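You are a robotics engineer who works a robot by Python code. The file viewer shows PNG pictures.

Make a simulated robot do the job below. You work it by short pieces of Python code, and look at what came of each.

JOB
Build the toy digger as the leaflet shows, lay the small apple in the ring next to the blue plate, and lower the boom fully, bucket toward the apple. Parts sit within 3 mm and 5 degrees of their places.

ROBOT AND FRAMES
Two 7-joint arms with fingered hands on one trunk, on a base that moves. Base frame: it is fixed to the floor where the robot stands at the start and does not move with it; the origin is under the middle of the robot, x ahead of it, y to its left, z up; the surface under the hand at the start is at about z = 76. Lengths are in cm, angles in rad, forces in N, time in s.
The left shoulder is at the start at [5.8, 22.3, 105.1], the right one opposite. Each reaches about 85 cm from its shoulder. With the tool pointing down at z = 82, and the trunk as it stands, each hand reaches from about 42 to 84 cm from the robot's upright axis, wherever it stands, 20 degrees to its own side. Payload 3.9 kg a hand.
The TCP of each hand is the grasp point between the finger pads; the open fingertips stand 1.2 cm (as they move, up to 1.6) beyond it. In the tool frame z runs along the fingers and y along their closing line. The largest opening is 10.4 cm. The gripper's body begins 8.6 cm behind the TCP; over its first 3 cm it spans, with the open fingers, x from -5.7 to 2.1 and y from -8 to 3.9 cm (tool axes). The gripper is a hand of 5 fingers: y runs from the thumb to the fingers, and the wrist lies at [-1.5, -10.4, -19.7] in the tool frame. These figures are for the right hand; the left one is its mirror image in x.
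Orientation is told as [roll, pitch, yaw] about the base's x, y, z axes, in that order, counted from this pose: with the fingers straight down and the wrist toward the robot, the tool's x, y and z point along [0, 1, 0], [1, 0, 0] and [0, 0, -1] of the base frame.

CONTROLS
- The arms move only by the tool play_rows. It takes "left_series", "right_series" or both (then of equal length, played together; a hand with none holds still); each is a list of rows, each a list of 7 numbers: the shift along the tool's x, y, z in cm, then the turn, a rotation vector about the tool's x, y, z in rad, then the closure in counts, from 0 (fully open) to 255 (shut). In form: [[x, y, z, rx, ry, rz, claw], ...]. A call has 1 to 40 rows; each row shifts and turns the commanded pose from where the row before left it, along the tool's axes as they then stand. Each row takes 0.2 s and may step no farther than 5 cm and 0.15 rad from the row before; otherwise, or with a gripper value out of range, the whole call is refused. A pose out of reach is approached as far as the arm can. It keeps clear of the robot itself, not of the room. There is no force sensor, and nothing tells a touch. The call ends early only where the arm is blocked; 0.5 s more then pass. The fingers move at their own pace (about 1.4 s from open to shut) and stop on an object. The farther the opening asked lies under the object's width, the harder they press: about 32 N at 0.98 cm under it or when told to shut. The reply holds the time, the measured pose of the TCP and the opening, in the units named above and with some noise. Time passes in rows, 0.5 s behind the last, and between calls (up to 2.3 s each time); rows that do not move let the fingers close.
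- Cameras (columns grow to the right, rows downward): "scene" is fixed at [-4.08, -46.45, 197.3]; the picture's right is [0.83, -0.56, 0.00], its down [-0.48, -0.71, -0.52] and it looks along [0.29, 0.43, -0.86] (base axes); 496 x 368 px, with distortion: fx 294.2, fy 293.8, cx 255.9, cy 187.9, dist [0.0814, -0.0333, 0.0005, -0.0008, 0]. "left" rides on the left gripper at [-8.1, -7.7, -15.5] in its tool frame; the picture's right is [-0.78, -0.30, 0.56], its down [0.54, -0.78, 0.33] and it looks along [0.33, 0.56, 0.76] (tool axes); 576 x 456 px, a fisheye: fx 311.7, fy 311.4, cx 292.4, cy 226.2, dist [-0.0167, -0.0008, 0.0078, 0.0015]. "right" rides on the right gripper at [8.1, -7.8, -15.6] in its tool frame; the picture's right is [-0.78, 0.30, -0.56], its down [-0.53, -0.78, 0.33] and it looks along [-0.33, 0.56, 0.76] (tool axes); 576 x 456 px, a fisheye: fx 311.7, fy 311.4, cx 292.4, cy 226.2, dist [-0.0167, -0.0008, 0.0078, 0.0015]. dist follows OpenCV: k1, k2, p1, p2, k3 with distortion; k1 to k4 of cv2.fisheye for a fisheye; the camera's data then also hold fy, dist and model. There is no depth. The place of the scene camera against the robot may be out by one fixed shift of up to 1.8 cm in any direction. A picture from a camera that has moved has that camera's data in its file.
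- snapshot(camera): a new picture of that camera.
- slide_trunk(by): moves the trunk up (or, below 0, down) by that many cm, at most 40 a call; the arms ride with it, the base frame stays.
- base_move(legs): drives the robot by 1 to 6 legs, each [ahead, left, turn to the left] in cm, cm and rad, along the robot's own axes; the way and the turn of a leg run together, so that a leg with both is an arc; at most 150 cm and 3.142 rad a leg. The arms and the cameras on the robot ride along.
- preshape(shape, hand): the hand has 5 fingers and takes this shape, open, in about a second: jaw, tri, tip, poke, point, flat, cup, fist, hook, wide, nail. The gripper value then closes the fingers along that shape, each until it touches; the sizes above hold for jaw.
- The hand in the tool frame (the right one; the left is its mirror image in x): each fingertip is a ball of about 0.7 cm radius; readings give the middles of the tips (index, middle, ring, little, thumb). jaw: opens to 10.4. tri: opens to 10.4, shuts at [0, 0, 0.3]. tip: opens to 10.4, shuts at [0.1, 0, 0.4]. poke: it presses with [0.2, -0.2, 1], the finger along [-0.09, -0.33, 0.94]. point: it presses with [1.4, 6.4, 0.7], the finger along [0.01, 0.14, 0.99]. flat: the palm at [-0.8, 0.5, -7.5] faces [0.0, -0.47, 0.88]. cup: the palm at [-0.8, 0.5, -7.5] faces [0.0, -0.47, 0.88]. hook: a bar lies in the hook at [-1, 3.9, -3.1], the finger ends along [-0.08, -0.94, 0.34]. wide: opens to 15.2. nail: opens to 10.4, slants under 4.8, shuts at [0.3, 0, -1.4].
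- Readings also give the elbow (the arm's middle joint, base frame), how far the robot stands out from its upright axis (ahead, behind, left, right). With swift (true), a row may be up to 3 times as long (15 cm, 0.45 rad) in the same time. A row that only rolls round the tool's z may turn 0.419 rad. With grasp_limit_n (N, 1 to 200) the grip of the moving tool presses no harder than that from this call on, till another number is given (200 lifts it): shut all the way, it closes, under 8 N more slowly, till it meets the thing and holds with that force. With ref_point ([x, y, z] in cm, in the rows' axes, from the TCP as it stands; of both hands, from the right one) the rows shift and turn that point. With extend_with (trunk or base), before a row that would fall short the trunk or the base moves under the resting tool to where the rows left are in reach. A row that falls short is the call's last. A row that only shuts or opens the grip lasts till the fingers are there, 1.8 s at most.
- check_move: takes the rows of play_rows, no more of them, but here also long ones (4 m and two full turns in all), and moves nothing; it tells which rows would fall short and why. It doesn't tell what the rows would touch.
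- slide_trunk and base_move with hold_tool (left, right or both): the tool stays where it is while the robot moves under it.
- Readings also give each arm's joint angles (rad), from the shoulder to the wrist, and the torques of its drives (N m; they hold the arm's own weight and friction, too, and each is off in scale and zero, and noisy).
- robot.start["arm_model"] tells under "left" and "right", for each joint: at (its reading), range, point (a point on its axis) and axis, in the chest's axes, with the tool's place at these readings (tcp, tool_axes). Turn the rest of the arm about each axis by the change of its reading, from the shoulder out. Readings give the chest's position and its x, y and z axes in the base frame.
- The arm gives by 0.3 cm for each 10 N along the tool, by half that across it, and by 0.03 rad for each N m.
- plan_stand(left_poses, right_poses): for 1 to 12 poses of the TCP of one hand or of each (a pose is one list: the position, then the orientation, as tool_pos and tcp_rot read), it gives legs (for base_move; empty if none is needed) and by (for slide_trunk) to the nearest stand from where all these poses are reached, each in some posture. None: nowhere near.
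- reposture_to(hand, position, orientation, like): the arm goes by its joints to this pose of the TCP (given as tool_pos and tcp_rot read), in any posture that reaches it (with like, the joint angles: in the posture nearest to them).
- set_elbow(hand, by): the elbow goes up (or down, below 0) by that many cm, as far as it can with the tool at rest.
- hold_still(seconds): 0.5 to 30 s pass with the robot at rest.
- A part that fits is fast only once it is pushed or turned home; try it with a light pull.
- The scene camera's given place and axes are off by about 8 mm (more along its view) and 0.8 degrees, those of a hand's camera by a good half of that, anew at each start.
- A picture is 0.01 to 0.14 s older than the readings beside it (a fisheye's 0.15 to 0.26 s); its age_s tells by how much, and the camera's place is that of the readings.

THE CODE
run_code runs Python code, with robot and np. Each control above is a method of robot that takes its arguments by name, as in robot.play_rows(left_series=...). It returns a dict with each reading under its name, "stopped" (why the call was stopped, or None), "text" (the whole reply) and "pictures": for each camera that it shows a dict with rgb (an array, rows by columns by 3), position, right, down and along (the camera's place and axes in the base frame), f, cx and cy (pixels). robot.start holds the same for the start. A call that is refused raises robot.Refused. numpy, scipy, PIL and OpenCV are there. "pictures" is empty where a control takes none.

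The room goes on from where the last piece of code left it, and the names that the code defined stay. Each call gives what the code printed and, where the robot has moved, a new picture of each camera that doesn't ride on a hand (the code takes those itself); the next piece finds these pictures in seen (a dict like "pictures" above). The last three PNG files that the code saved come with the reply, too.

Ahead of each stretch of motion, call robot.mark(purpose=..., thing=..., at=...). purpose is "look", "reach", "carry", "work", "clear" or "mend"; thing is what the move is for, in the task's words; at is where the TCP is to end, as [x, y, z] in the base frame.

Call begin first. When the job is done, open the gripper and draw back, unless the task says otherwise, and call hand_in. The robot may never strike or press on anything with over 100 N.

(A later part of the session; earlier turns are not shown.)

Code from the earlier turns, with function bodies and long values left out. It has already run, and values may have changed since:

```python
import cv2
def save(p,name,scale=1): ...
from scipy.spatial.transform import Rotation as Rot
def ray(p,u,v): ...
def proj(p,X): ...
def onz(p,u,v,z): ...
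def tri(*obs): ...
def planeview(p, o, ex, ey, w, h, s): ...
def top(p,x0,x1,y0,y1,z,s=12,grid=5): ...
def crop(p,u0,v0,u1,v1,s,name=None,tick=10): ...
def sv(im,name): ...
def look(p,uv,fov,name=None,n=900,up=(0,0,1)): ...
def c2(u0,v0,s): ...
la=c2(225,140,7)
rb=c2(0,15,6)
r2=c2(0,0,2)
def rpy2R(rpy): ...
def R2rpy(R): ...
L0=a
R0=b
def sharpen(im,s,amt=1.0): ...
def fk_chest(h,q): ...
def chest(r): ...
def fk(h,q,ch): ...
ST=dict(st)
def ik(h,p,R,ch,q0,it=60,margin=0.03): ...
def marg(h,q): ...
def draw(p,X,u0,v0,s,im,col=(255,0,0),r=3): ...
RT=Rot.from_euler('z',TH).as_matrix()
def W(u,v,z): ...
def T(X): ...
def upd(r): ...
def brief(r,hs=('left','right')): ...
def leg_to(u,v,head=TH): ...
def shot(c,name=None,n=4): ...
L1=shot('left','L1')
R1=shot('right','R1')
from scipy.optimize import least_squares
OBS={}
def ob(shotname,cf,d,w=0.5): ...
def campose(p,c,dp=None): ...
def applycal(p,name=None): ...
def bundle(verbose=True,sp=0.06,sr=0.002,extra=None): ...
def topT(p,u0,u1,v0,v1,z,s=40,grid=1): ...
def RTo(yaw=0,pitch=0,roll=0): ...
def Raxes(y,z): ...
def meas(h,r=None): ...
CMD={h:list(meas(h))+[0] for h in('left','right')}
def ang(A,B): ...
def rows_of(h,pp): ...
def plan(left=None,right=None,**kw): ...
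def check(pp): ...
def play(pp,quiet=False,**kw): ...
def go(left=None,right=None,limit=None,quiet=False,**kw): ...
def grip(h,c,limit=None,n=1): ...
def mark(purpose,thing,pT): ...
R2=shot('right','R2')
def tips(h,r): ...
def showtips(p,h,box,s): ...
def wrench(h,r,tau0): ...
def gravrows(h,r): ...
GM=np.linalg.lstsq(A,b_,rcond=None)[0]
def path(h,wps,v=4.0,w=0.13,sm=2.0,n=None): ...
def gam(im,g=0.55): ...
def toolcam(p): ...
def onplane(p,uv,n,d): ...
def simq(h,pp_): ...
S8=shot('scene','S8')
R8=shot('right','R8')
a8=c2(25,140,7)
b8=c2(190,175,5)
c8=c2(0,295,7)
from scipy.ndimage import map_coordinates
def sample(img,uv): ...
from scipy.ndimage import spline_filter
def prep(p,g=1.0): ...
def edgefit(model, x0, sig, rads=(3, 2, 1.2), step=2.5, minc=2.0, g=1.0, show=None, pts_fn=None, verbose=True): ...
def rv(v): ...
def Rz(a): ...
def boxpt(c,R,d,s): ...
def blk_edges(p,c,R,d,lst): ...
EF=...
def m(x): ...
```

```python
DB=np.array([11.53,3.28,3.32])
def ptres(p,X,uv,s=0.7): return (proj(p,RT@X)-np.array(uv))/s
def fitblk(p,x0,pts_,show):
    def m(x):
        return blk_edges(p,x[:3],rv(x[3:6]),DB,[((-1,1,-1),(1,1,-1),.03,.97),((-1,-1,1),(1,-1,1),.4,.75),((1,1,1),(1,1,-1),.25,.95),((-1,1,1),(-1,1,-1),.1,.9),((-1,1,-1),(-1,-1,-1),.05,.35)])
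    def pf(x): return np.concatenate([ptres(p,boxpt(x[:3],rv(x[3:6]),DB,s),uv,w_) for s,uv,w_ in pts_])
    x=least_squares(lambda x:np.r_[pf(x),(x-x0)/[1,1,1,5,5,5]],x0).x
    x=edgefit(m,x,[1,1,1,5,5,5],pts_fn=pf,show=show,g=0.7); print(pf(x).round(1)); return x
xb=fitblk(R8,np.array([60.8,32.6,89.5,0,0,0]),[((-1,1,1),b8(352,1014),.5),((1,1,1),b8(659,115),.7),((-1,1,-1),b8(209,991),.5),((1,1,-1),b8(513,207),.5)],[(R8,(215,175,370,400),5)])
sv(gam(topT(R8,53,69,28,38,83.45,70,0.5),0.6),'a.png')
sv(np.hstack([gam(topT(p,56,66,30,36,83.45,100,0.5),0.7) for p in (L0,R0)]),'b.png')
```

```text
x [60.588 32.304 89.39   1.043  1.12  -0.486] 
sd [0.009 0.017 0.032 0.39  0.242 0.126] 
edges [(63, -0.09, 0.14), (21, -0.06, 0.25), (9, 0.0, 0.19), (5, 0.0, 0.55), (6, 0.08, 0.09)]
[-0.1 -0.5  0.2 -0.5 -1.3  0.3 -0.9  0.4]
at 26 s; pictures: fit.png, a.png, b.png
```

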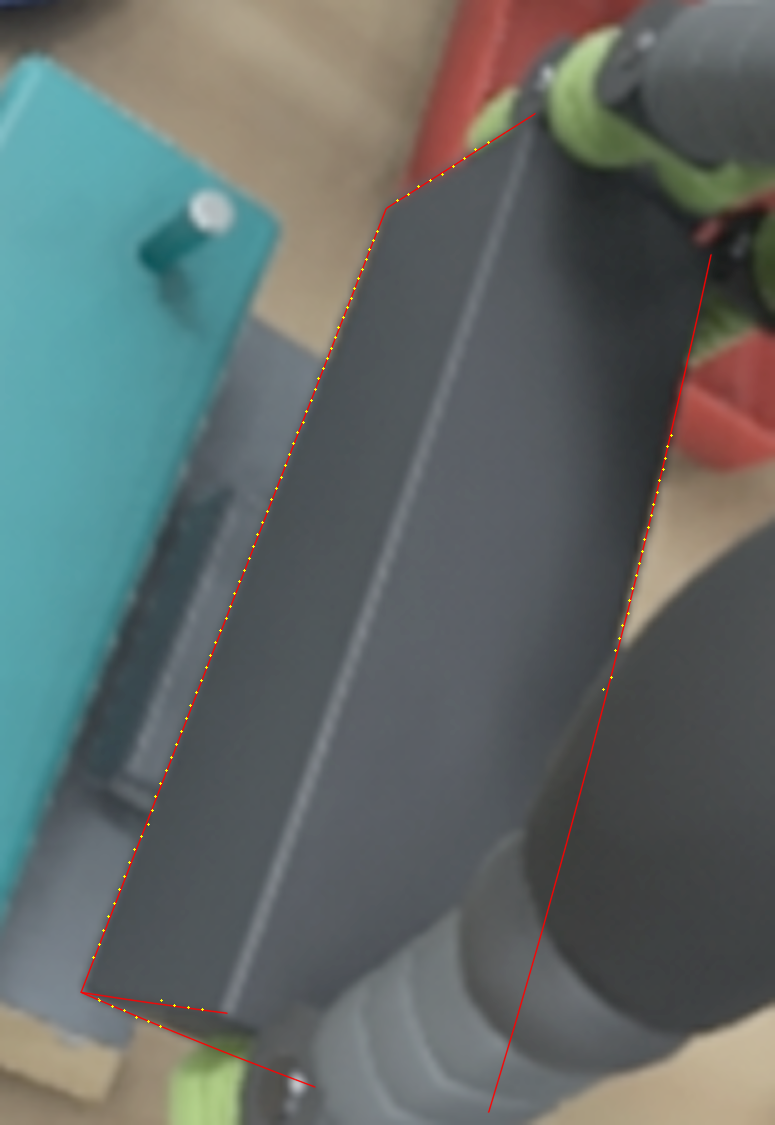

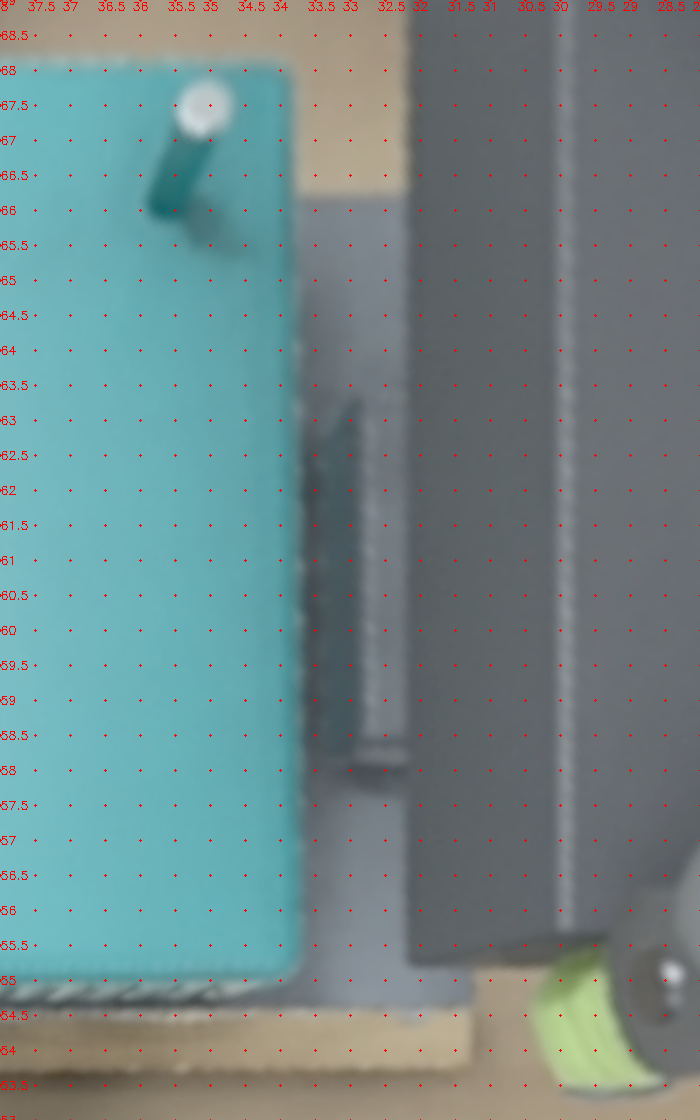

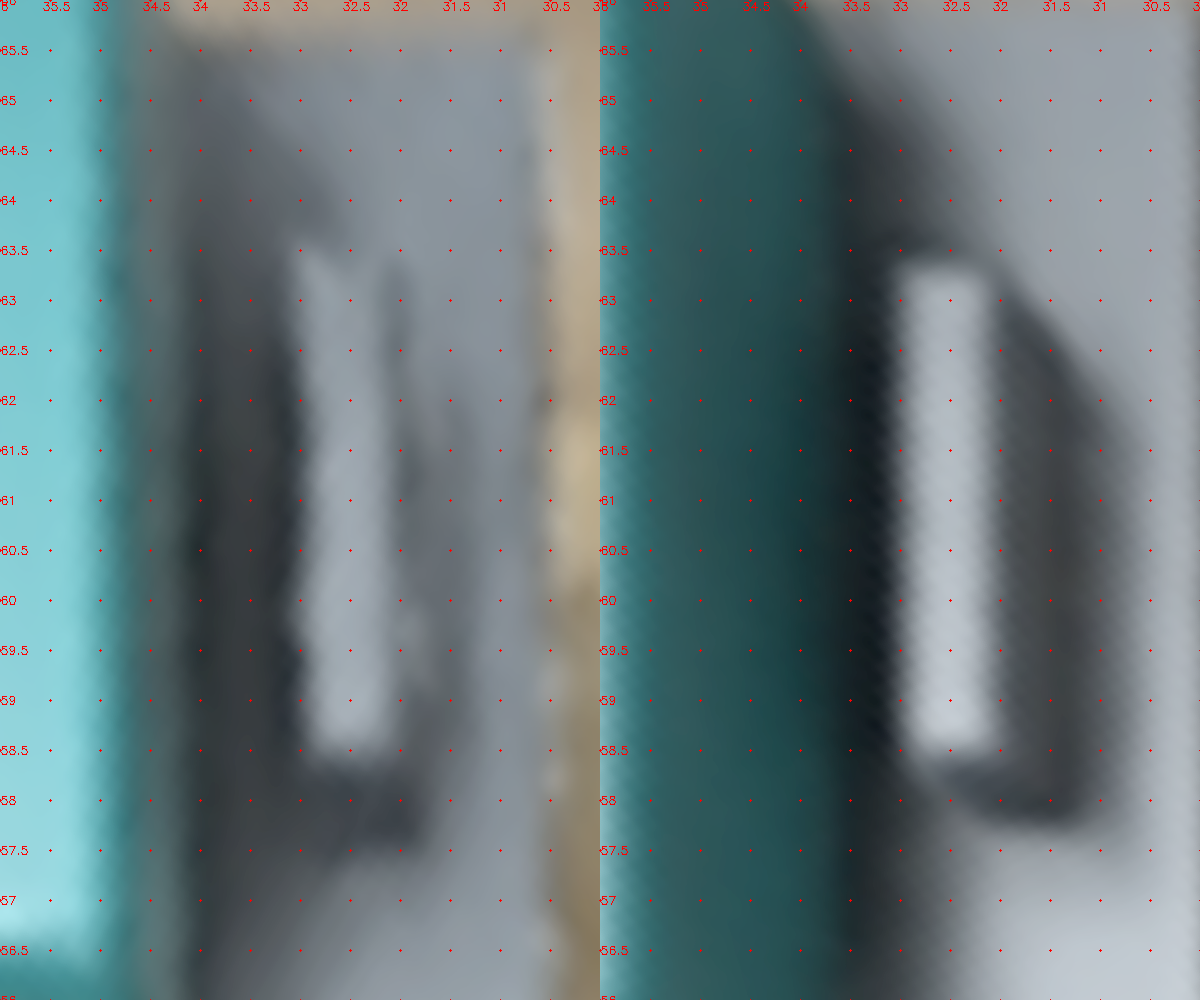

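```python
LEVEL=[['screw far','screw near','screwFN','screwFF'],['rscrew1','rscrew2','rscrew3'],['deck far rear','deck near rear','deck near front','deck far front'],['cw1','cw2','cw3','cw4'],['roof1','roof2','roof3','roof4'],['cab roof a','cab roof b','cab roof c','cab roof d'],['bo2','bo3','bi1','bo1','bi2','logo'],['hub','hubF'],['sock1','sock2','sock4'],['crane b1','crane b2','crane b3'],['stick e1','stick e2','stick e3']]
def extra(X,C):
    out=[]
    for g_ in LEVEL:
        z=np.array([X[k][2] for k in g_ if k in X]); out.append((z-z.mean())/0.03)
    return np.concatenate(out)
OBS['sock4'].pop('L1');OBS['cab roof a'].pop('R1')
ob('L1',c2(420,0,7),{'sock4':(990,22)},2)
bundle(True,extra=extra)
```

```text
left [ 0.2122 -0.2385 -1.0392 -0.0017 -0.0001 -0.006 ] +- [0.1955 0.1664 0.2118 0.0027 0.0027 0.002 ]
right [-0.5052 -0.1776  0.6955  0.0016 -0.0066  0.0066] +- [0.1811 0.1578 0.2081 0.0024 0.0023 0.0019]
scene [-0.  0.  0. -0. -0.  0.] +- [1.5   1.5   1.5   0.012 0.012 0.012]
screw far [66.58 29.4  76.64] {'L0': 0.1, 'R0': 0.1}
screw near [55.04 29.28 76.63] {'L0': 0.5, 'R0': 0.4}
deck far rear [66.92 30.76 82.17] {'L0': 0.1, 'R0': 0.1}
deck near rear [54.67 30.63 82.16] {'L0': 0.3, 'R0': 0.2, 'R8': 0.6}
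exhaust [64.74 36.16 87.45] {'L0': 0.1, 'R0': 0.1, 'R8': 0.0}
stem [78.35 45.09 82.04] {'L0': 0.2, 'R0': 0.2, 'R8': 0.1}
apple c [78.41 44.92 79.57] {'L0': 0.3, 'R0': 0.3}
hub [54.6  34.13 78.69] {'L0': 0.3, 'R0': 0.3}
cab roof a [41.65 -0.04 81.65] {'L0': 0.1, 'R0': 0.1}
cab roof b [45.08 -0.88 81.65] {'L0': 0.2, 'R1': 0.4, 'R0': 0.1}
cab roof c [43.65 -6.25 81.65] {'L0': 0.5, 'R1': 1.1, 'R0': 0.1}
cab roof d [40.28 -5.35 81.65] {'L0': 0.3, 'R1': 0.5, 'R0': 0.2}
hubF [54.62 46.91 78.69] {'L0': 0.5, 'L1': 0.1, 'R1': 0.3}
stick dot2 [50.2  47.91 77.8 ] {'L0': 0.0, 'R1': 0.0, 'R8': 0.0}
stick dot1 [48.02 38.09 77.68] {'L0': 0.2, 'R8': 0.1}
pin [58.88 43.62 84.24] {'L0': 0.4, 'L1': 0.4}
crane b1 [49.41  9.2  76.1 ] {'L0': 0.7, 'R1': 0.7, 'R0': 0.3}
crane b2 [60.25  8.39 76.1 ] {'L0': 0.4, 'R1': 0.4, 'R0': 0.4}
crane b3 [48.22 -6.34 76.1 ] {'L0': 0.1, 'R1': 0.8, 'R0': 0.2}
slot1 [54.64  6.69 79.18] {'L0': 0.2, 'R0': 0.1}
cw1 [48.43 78.7  79.08] {'L0': 0.6, 'L1': 0.3, 'R1': 0.1, 'R2': 0.0}
cw2 [46.01 80.88 79.08] {'L0': 0.5, 'L1': 0.2, 'R1': 0.2, 'R2': 0.1}
cw3 [38.3  72.38 79.08] {'L0': 0.2, 'L1': 0.1, 'R1': 0.3, 'R2': 0.2}
cw4 [40.72 70.18 79.08] {'L0': 0.5, 'L1': 0.1, 'R1': 0.4, 'R2': 0.2}
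screwFN [54.83 73.79 76.64] {'L0': 0.1, 'L1': 0.0, 'R1': 0.4, 'R2': 0.3}
boom dot [ 34.24 100.09  77.53] {'L0': 0.1, 'L1': 0.1, 'R2': 0.1}
cw3b [38.25 72.41 75.86] {'L0': 0.3, 'L1': 0.3, 'R2': 0.2}
screwFF [66.38 73.9  76.64] {'L1': 0.1, 'R1': 0.1}
ring [60.51 60.93 76.92] {'L1': 0.1, 'R1': 0.1}
rscrew1 [55.03 88.36 76.62] {'L1': 0.2, 'R1': 0.2, 'R2': 0.2}
rscrew2 [66.96 88.46 76.62] {'L1': 0.1, 'R1': 0.1}
rhub [55.3  94.07 79.94] {'L1': 0.1, 'R1': 0.1, 'R2': 0.0}
roof1 [64.2  96.31 89.61] {'L1': 0.3, 'R1': 0.6, 'R2': 0.2}
roof2 [ 64.24 102.64  89.61] {'L1': 0.2, 'R1': 0.6, 'R2': 0.1}
roof3 [ 57.56 102.49  89.61] {'L1': 0.8, 'R1': 0.7, 'R2': 0.2}
roof4 [57.47 96.2  89.61] {'L1': 0.4, 'R1': 0.4, 'R2': 0.4}
cw2b [45.99 80.82 75.6 ] {'R2': 0.3, 'L1': 0.6}
bo2 [34.37 94.09 77.5 ] {'R2': 0.1, 'L1': 0.1}
bo3 [32.55 99.57 77.51] {'R2': 0.6, 'L1': 0.7}
bi1 [40.16 89.73 77.49] {'R2': 0.4, 'L1': 0.9, 'R1': 0.4}
bo1 [38.49 88.4  77.51] {'R2': 0.3, 'L1': 0.1, 'R1': 1.1}
bi2 [36.2  97.41 77.5 ] {'R2': 0.2, 'L1': 0.3}
logo [ 36.34 107.11  77.5 ] {'R2': 0.1, 'L1': 0.2}
rscrew3 [ 54.88 114.85  76.62] {'L1': 0.1, 'R2': 0.1}
deck near front [54.61 46.51 82.17] {'R8': 0.0, 'L0': 0.3, 'L1': 1.3, 'R1': 1.3}
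deck far front [66.88 46.54 82.17] {'R8': 0.1, 'L1': 0.8, 'R1': 0.6}
sock1 [59.47 44.84 86.67] {'R8': 0.0, 'L1': 0.4}
sock2 [62.01 44.88 86.67] {'R8': 0.0, 'L1': 0.2}
sock4 [59.47 42.35 86.67] {'R8': 0.0, 'L1': 2.7}
peg [56.4  43.32 83.92] {'R8': 0.3, 'L0': 0.8}
cheek1 [58.98 45.67 82.45] {'R8': 0.2, 'L0': 0.5, 'L1': 0.5, 'R1': 0.8}
cheek2 [58.99 41.43 82.42] {'R8': 0.3, 'L0': 0.9}
stick e1 [50.89 35.14 77.79] {'R8': 0.0, 'L0': 0.1}
stick e2 [49.53 33.57 77.79] {'R8': 0.0, 'L0': 0.1}
stick e3 [51.48 48.05 77.79] {'R8': 0.2, 'L0': 0.3}
blk hole [77.52 72.01 78.05] {'R8': 0.5, 'R1': 0.4}
rib [60.86 32.65 83.24] {'R0': 0.6, 'L0': 0.7}
cost 47.76873894140111 n 169
at 26 s; pictures: none, as the robot has not moved
```

```python
PTS8=[((-1,1,1),b8(352,1014),.5),((1,1,1),b8(659,115),.7),((-1,1,-1),b8(209,991),.5),((1,1,-1),b8(513,207),.5)]
xb=fitblk(R8,xb,PTS8,None)
def corrected(h,c_now,R_now,c_des,R_des,base='cmd'):
    D=R_des@R_now.T; p,R=(CMD[h][:2] if base=='cmd' else meas(h))
    return np.array(c_des)+D@(p-np.array(c_now)),D@R
p,R=corrected('right',xb[:3],rv(xb[3:6]),[60.8,32.5,85.75],Rz(0.25))
print(p,np.degrees(R2rpy(R)))
r=go(right=[dict(p=p,R=R,v=1.2)])
R9=shot('right','R9')
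x0=np.array([60.8,32.5,85.75,0,0,.25]);xb=fitblk(R9,x0,PTS8,[(R9,(170,170,380,430),4)])
sv(gam(topT(R9,53,69,28,38,83.65,70,0.5),0.6),'a.png')
```

```text
x [60.586 32.288 89.396  1.033  1.135 -0.478] 
sd [0.009 0.017 0.032 0.39  0.243 0.127] 
edges [(63, -0.1, 0.14), (21, -0.06, 0.25), (9, 0.0, 0.19), (6, -0.14, 0.66), (6, 0.06, 0.09)]
[-0.1 -0.4  0.2 -0.5 -1.3  0.4 -0.9  0.4]
[61.1102878  32.61747556 85.85780932] [-1.03793777 -1.13017542  0.73822346]
t 27.3 stopped None base [-5.86, 62.4, 0.127] chest [-4.01, 62.54, 105.51]
right T [60.96 32.68 87.32] rpyT [-0.3 -1.   0.7] open 11.48 q [1.836, 1.04, -1.637, 1.747, -1.984, 1.091, -2.334] elbT [ 26.  13. 107.]
  err [-0.15  0.07  1.46] [0.69 0.17 0.01] tq [3.87, -4.44, -0.69, 0.58, 0.5, 0.04, -0.29]
x [60.673 32.616 87.111  1.633 -0.208  0.387] 
sd [0.015 0.024 0.046 0.486 0.306 0.183] 
edges [(17, -0.75, 0.24), (20, 0.51, 0.58), (9, -0.03, 0.52), (4, -0.44, 0.34), (4, -0.34, 0.53)]
[ 0.7  1.7  0.8 -0.9 -1.5  0.8 -1.1 -1.1]
at 27 s; pictures: scene, fit.png, a.png
```

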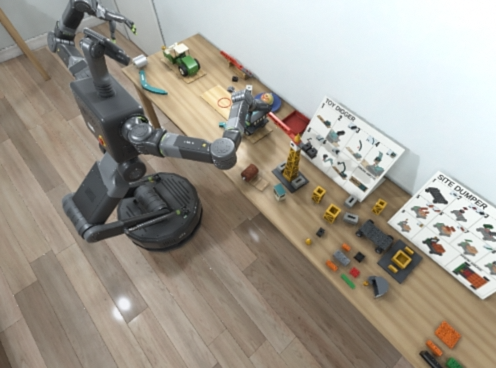

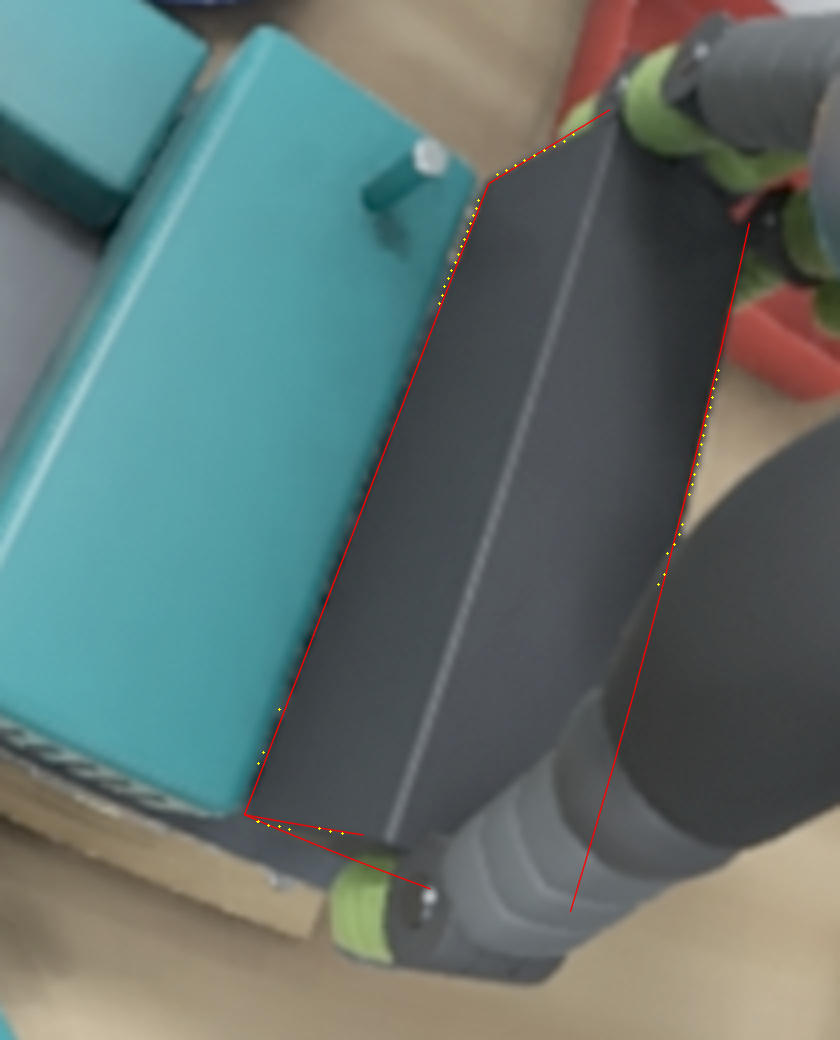

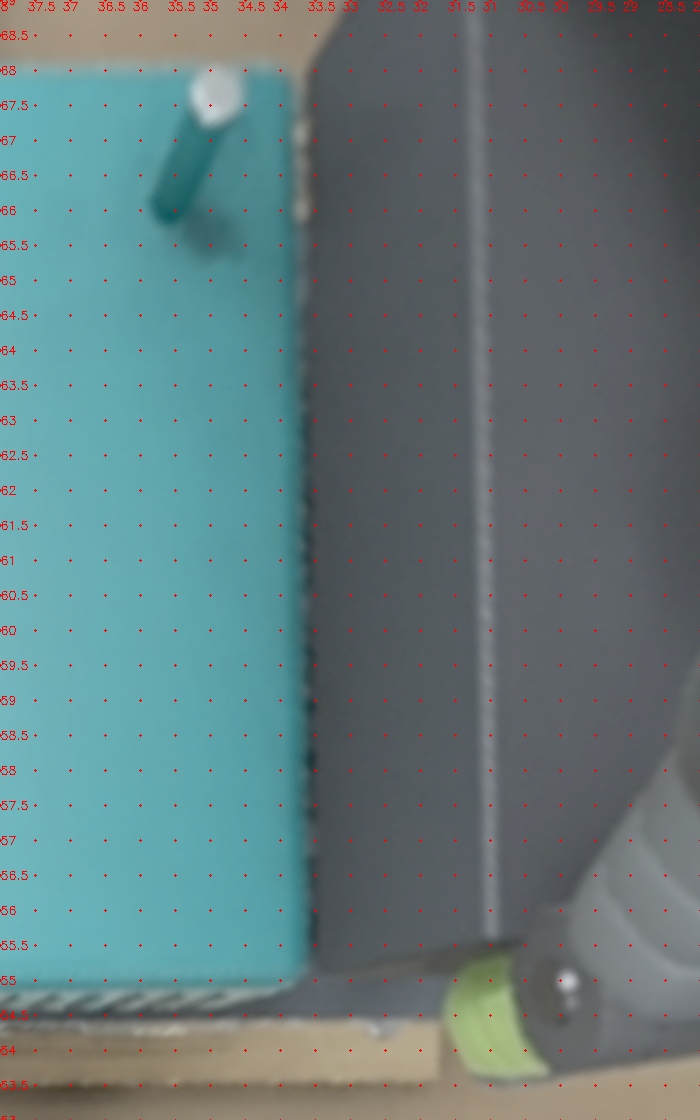

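```python
r8=R8['st'];r9=R9['st']
tau0=np.array(r8['right_joint torques'])+(gravrows('right',r9)-gravrows('right',r8))[:,2:]@GM[2:]
F,M=wrench('right',r9,tau0);print(F.round(1),M.round(2),(100*np.cross(F,M)/(F@F)).round(1)); print(r9['right_fingertips'])
S9=shot('scene','S9');sv(np.hstack([crop(S8,220,75,320,175,7),crop(S9,220,75,320,175,7)]),'a.png')
R9=shot('right','R9');sv(gam(crop(R9,200,170,380,420,5),0.6),'b.png')
```

```text
[ -3.5  -4.6 -19.8] [-0.3   0.12  0.2 ] [ 0.4  1.6 -0.4]
[[0.48, 6.61, -0.06], [-1.09, 6.25, 0.3], [-2.89, 5.76, -0.06], [-4.33, 5.4, -1.71], [-0.03, -6.42, -0.11]]
at 27 s; pictures: a.png, b.png
```

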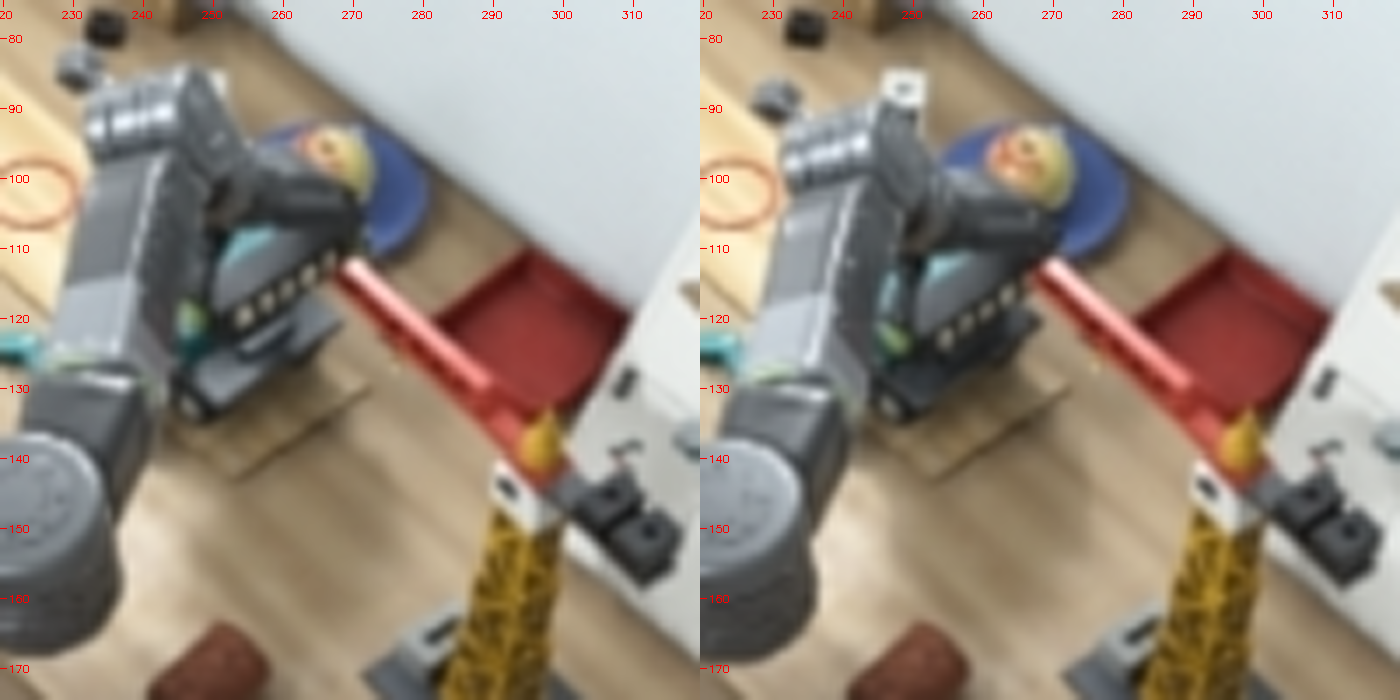

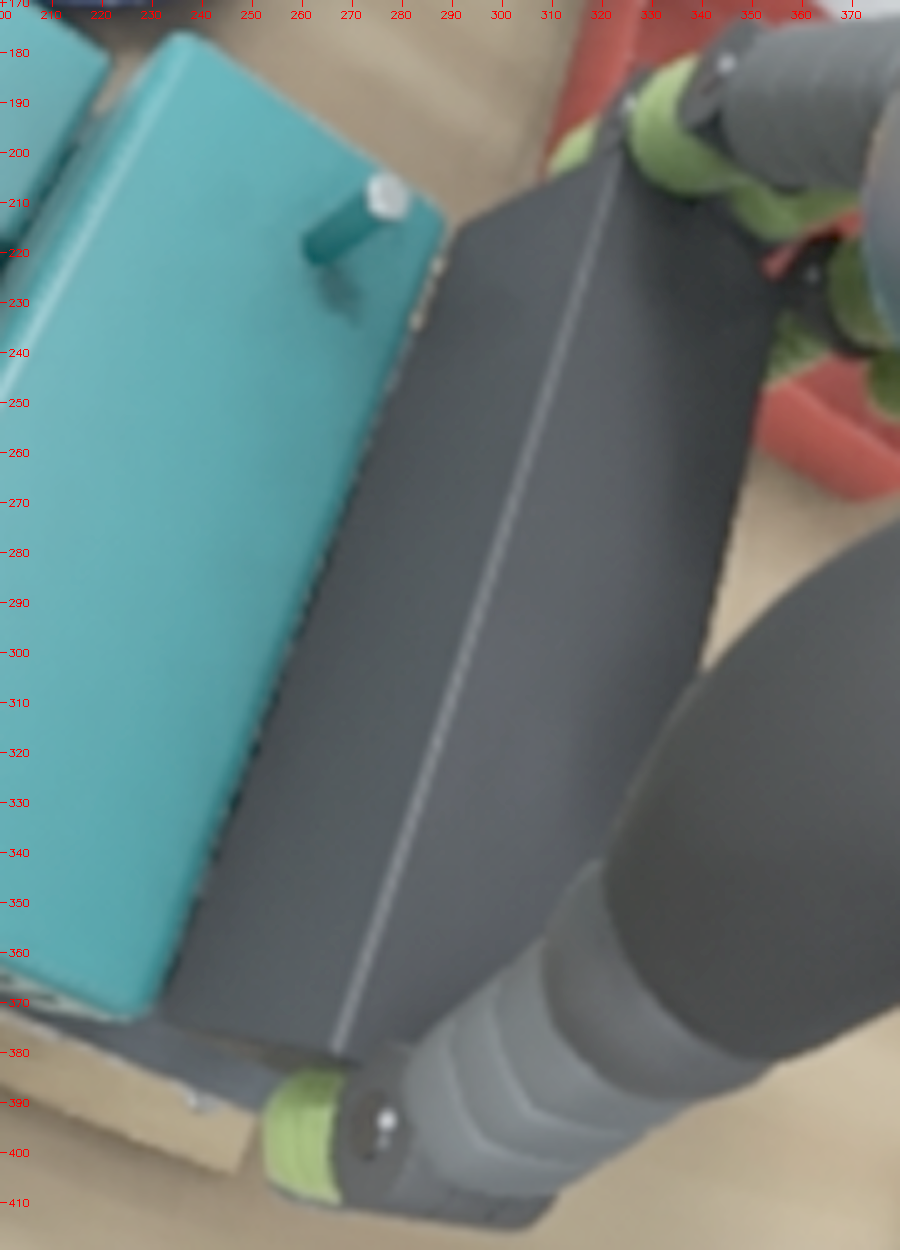

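```python
p0,R0_=CMD['right'][:2]
mark('mend','counterweight',[61.0,32.3,83.9])
r=go(right=[dict(p=[p0[0],p0[1],87.5],v=1.0),dict(p=[p0[0],p0[1]-0.35,87.7],t=1)])
R10=shot('right','R10'); print(r['right_fingertips'])
sv(gam(crop(R10,190,175,370,420,5),0.6),'b.png')
```

```text
t 28.7 stopped None base [-5.86, 62.42, 0.127] chest [-3.61, 62.52, 105.4]
right T [61.14 32.44 87.81] rpyT [-1.  -1.4  0.6] open 11.17 q [1.847, 1.047, -1.63, 1.758, -1.991, 1.105, -2.335] elbT [ 26.  13. 106.]
  err [0.03 0.17 0.11] [ 0.07 -0.24 -0.12] tq [13.53, -1.31, 7.26, -0.47, -0.65, -0.61, -0.03]
[[0.69, 6.94, -0.31], [-1.1, 6.66, 0.11], [-2.89, 5.76, -0.06], [-4.33, 5.4, -1.71], [0.11, -6.15, -0.02]]
at 29 s; pictures: scene, b.png
```

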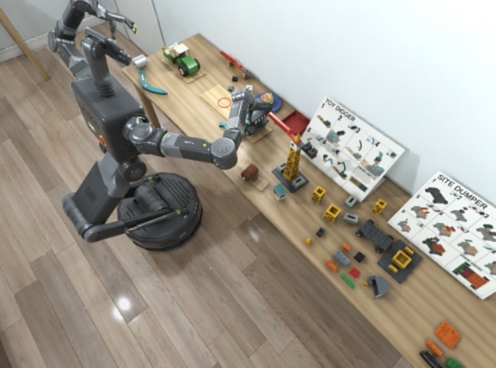

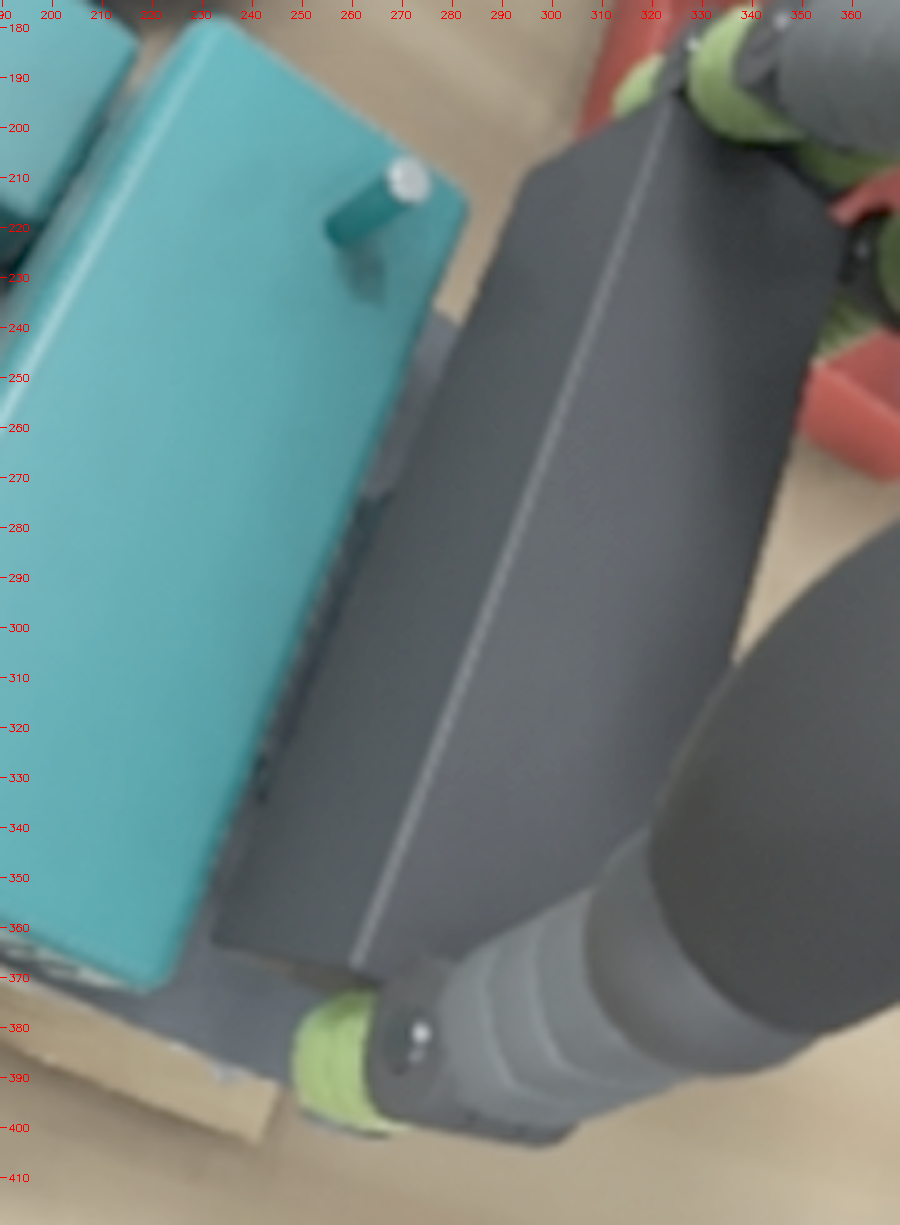

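```python
PTS10=[((-1,1,1),b8(355,966),.5),((1,1,1),b8(676,88),.5),((-1,1,-1),b8(210,941),.6),((1,1,-1),b8(528,170),.5),((1,-1,1),b8(848,232),1)]
xb=fitblk(R10,np.array([61.3,32.2,87.6,0,0,0]),PTS10,[(R10,(190,170,380,410),4)])
for p,z in((R8,85.45),(R9,85.45),(R10,85.45)):
    pass
sv(np.hstack([gam(topT(p,53,69,31,37,85.45,70,0.5),0.6) for p in (R8,R9,R10)]),'a.png')
```

```text
x [61.415 32.42  87.355  1.999 -2.271  0.015] 
sd [0.016 0.021 0.037 0.381 0.289 0.156] 
edges [(61, -0.15, 0.29), (23, 0.06, 0.25), (9, 0.11, 0.12), (6, -0.34, 0.45), (4, -0.44, 0.67)]
[ 0.   0.5  0.6 -1.6 -0.5 -0.  -0.9  0.3 -0.4 -0.9]
at 29 s; pictures: fit.png, a.png
```

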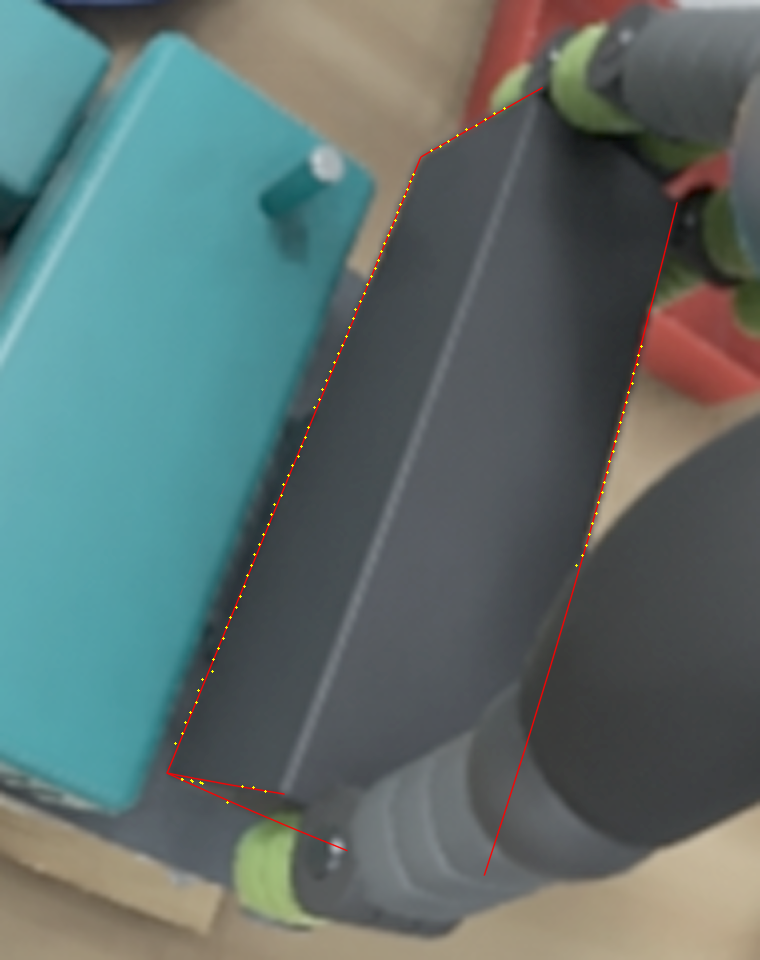

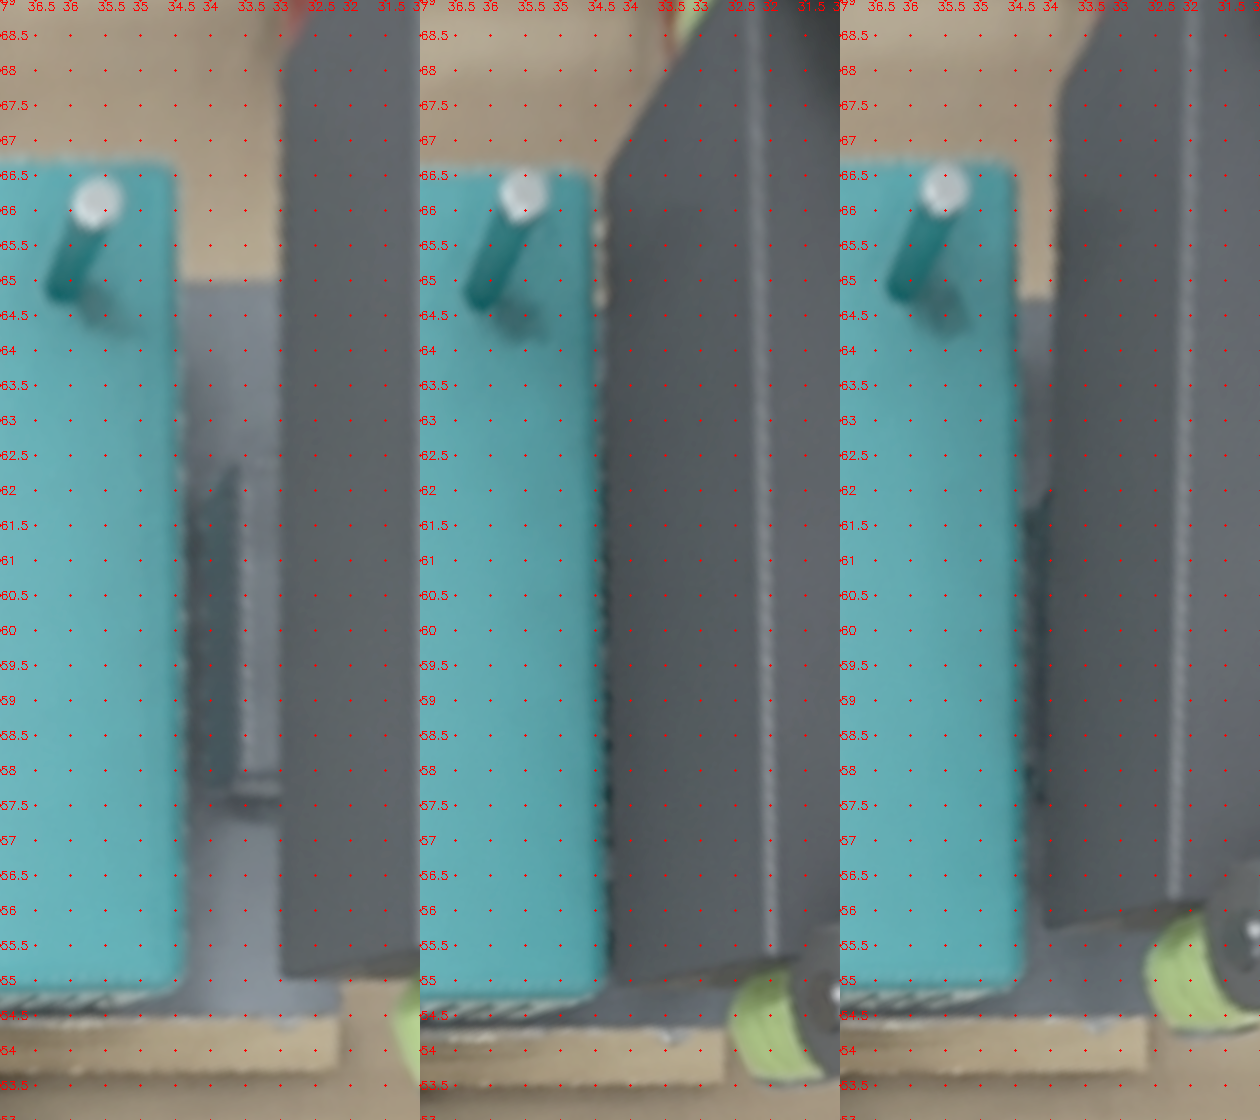

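```python
p,R=corrected('right',xb[:3],rv(xb[3:6]),[60.8,32.38,85.75],Rz(0.3))
print(p,np.degrees(R2rpy(R)))
mark('carry','counterweight',[p[0],p[1],p[2]-1.9])
r=go(right=[dict(p=p+[0,0,1.6],R=R,t=2),dict(p=p,v=0.7)],sm=1); print(r['right_fingertips'])
R11=shot('right','R11')
sv(gam(crop(R11,190,175,370,420,5),0.6),'b.png')
```

```text
[60.50968088 32.23786449 86.11182773] [-3.00816123  1.16607797  1.02290681]
t 30.2 stopped None base [-5.86, 62.41, 0.127] chest [-3.62, 62.51, 105.41]
right T [60.41 32.34 86.32] rpyT [-3.3  1.   1. ] open 11.17 q [1.833, 1.035, -1.648, 1.759, -2.004, 1.133, -2.342] elbT [ 26.  13. 106.]
  err [-0.1   0.1   0.21] [-0.26 -0.14  0.  ] tq [13.59, -1.71, 7.12, -0.47, -0.63, -0.54, -0.03]
[[0.7, 7.01, -0.31], [-1.0, 6.62, 0.11], [-2.89, 5.76, -0.06], [-4.33, 5.4, -1.71], [-0.12, -6.14, -0.03]]
at 30 s; pictures: scene, b.png
```

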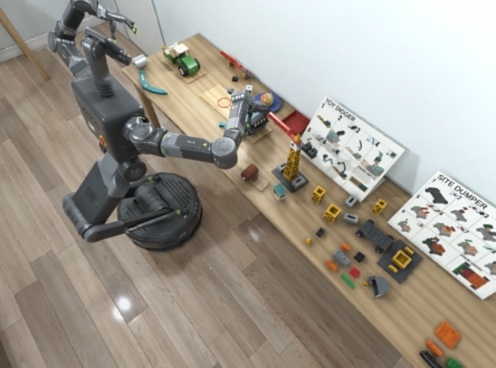

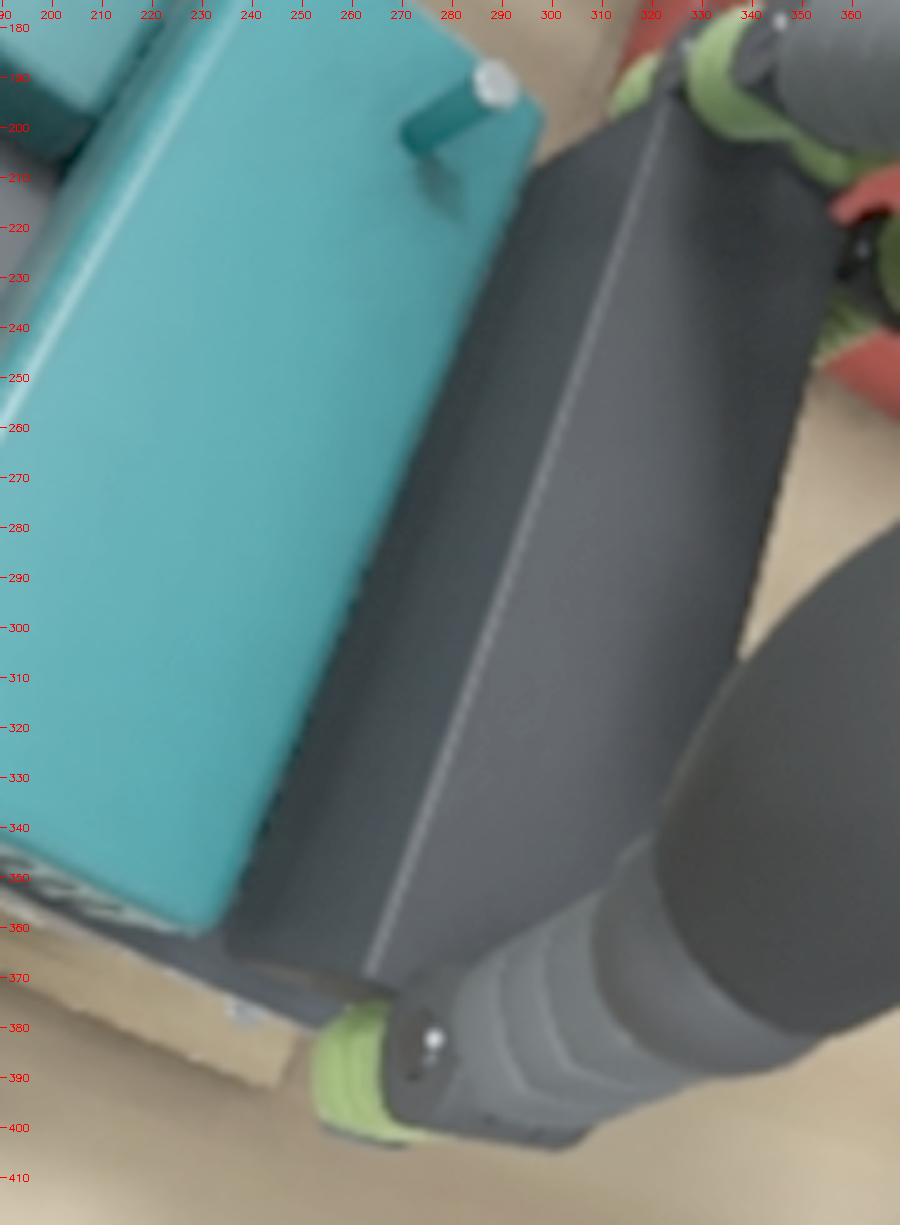

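```python
def fitblk2(p,x0,pts_,show,sig=[1,1,.1,1.5,1.5,2]):
    def m(x):
        return blk_edges(p,x[:3],rv(x[3:6]),DB,[((-1,-1,1),(1,-1,1),.4,.75),((1,1,1),(1,1,-1),.2,.8),((-1,1,1),(-1,1,-1),.2,.7)])
    def pf(x): return np.concatenate([ptres(p,boxpt(x[:3],rv(x[3:6]),DB,s),uv,w_) for s,uv,w_ in pts_])
    x=least_squares(lambda x:np.r_[pf(x),(x-x0)/sig],x0).x
    x=edgefit(m,x,sig,pts_fn=pf,show=show,g=0.7); print(pf(x).round(1)); return x
xb=fitblk2(R11,np.array([60.75,32.35,85.85,0,0,0]),[((-1,1,1),b8(369,975),.4),((1,1,1),b8(673,90),.4),((-1,1,-1),b8(223,954),.7),((1,-1,1),b8(845,234),1)],[(R11,(190,170,380,410),4)])
sv(gam(topT(R11,53,69,30,38,85.45,70,0.5),0.6),'a.png')
```

```text
x [60.679 32.178 85.917 -0.274  0.605  1.39 ] 
sd [0.023 0.034 0.045 0.449 0.429 0.253] 
edges [(22, 0.02, 0.19), (8, 0.29, 0.14), (6, -0.35, 0.28)]
[ 0.1  2.4 -0.8 -1.7 -1.1  0.3 -0.7 -1.4]
at 30 s; pictures: fit.png, a.png
```

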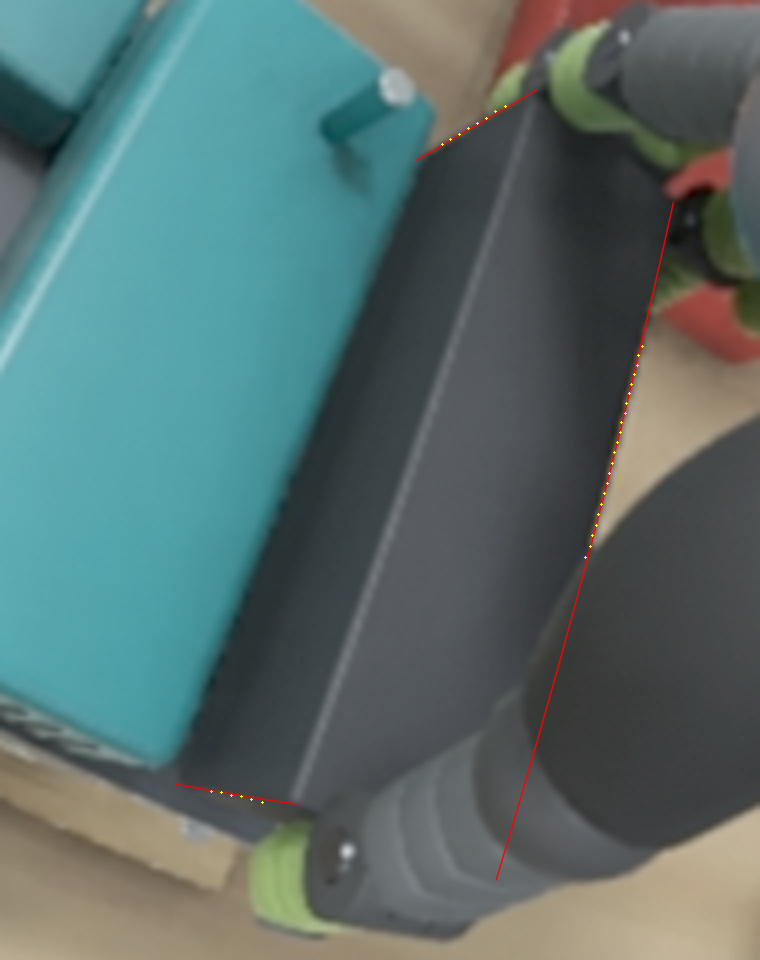

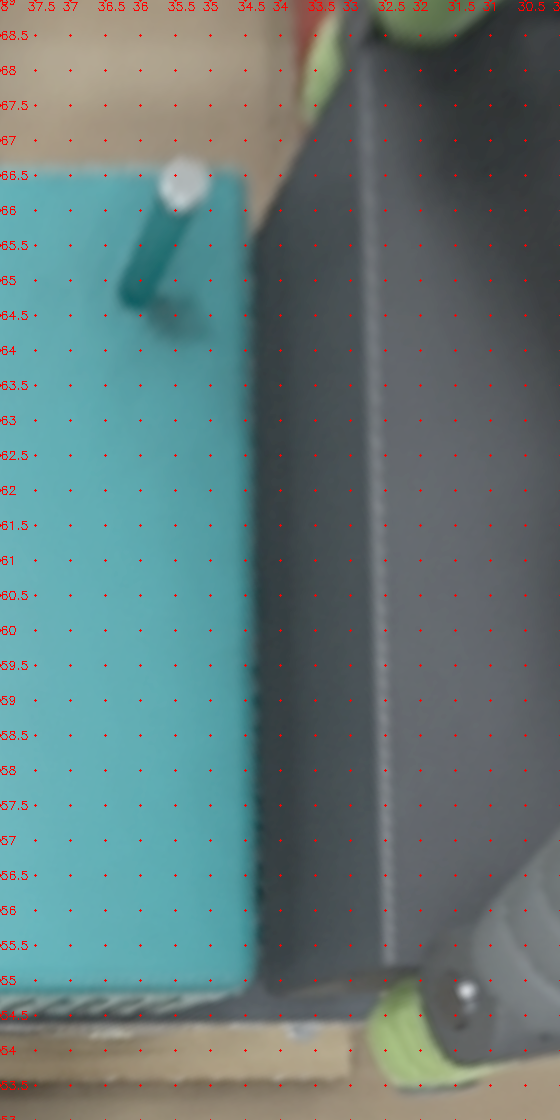

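```python
def force(h,ref,r=None):
    r=r or ST
    tau0=np.array(ref[h+'_joint torques'])+(gravrows(h,r)-gravrows(h,ref))[:,2:]@GM[2:]+ (gravrows(h,r)-gravrows(h,ref))[:,1]*2.5
    F,M=wrench(h,r,tau0); R=meas(h,r)[1]; print('F(table)',(R@F).round(1),'M',(R@M).round(2),'at(tool)',(100*np.cross(F,M)/(F@F)).round(1)); return R@F
p,R=corrected('right',xb[:3],rv([0,0.3,1.4]),[60.75,32.41,85.9],Rz(0.5))
ref=R11['st']
r=go(right=[dict(p=p,R=R,t=1),dict(p=p-[0,0,1.4],v=0.5)],sm=1); force('right',ref); print(r['right_fingertips'])
```

```text
t 31.7 stopped None base [-5.86, 62.41, 0.127] chest [-3.62, 62.54, 105.41]
right T [60.61 32.57 84.86] rpyT [-2.9  0.7  0.1] open 11.14 q [1.803, 1.028, -1.655, 1.759, -2.039, 1.114, -2.3] elbT [ 26.  13. 106.]
  err [0.03 0.09 0.17] [ 0.15 -0.12 -0.02] tq [14.1, -1.43, 6.96, -0.77, -0.63, -0.3, -0.14]
F(table) [-1.5  0.4 -0.9] M [ 0.09 -0.59 -0.05] at(tool) [ -6.3 -17.5 -25. ]
[[0.73, 6.91, -0.26], [-0.99, 6.58, 0.18], [-2.89, 5.76, -0.06], [-4.33, 5.4, -1.71], [-0.12, -6.14, -0.03]]
at 32 s; pictures: scene
```

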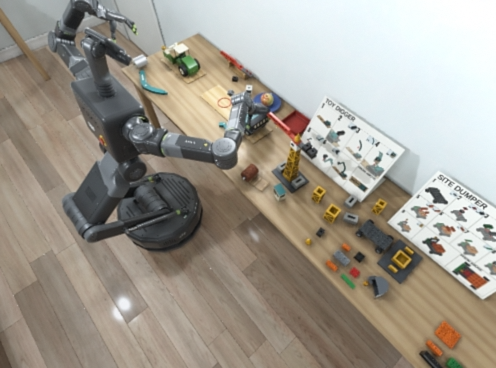

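```python
p=CMD['right'][0].copy()
mark('work','counterweight',p-[0,0,0.7])
r=go(right=[dict(p=p-[0,0,1.6],v=0.5)],sm=1); force('right',ref); print(r['right_fingertips'])
R12=shot('right','R12')
sv(gam(crop(R12,190,165,370,420,5),0.6),'b.png')
```

```text
t 32.9 stopped None base [-5.86, 62.41, 0.127] chest [-3.95, 62.49, 105.52]
right T [60.65 32.56 84.28] rpyT [-2.6  0.5  0. ] open 11.15 q [1.785, 1.025, -1.655, 1.752, -2.051, 1.096, -2.292] elbT [ 26.  13. 105.]
  err [0.07 0.09 1.19] [ 0.43 -0.35 -0.08] tq [4.89, -1.58, 1.31, 1.09, 0.62, 0.3, -0.23]
F(table) [ 4.  -0.8 15.4] M [-0.12  0.67 -0.21] at(tool) [-0.4 -4.  -1. ]
[[0.62, 6.94, -0.33], [-0.99, 6.58, 0.18], [-2.89, 5.76, -0.06], [-4.33, 5.4, -1.71], [-0.18, -6.13, -0.01]]
at 33 s; pictures: scene, b.png
```

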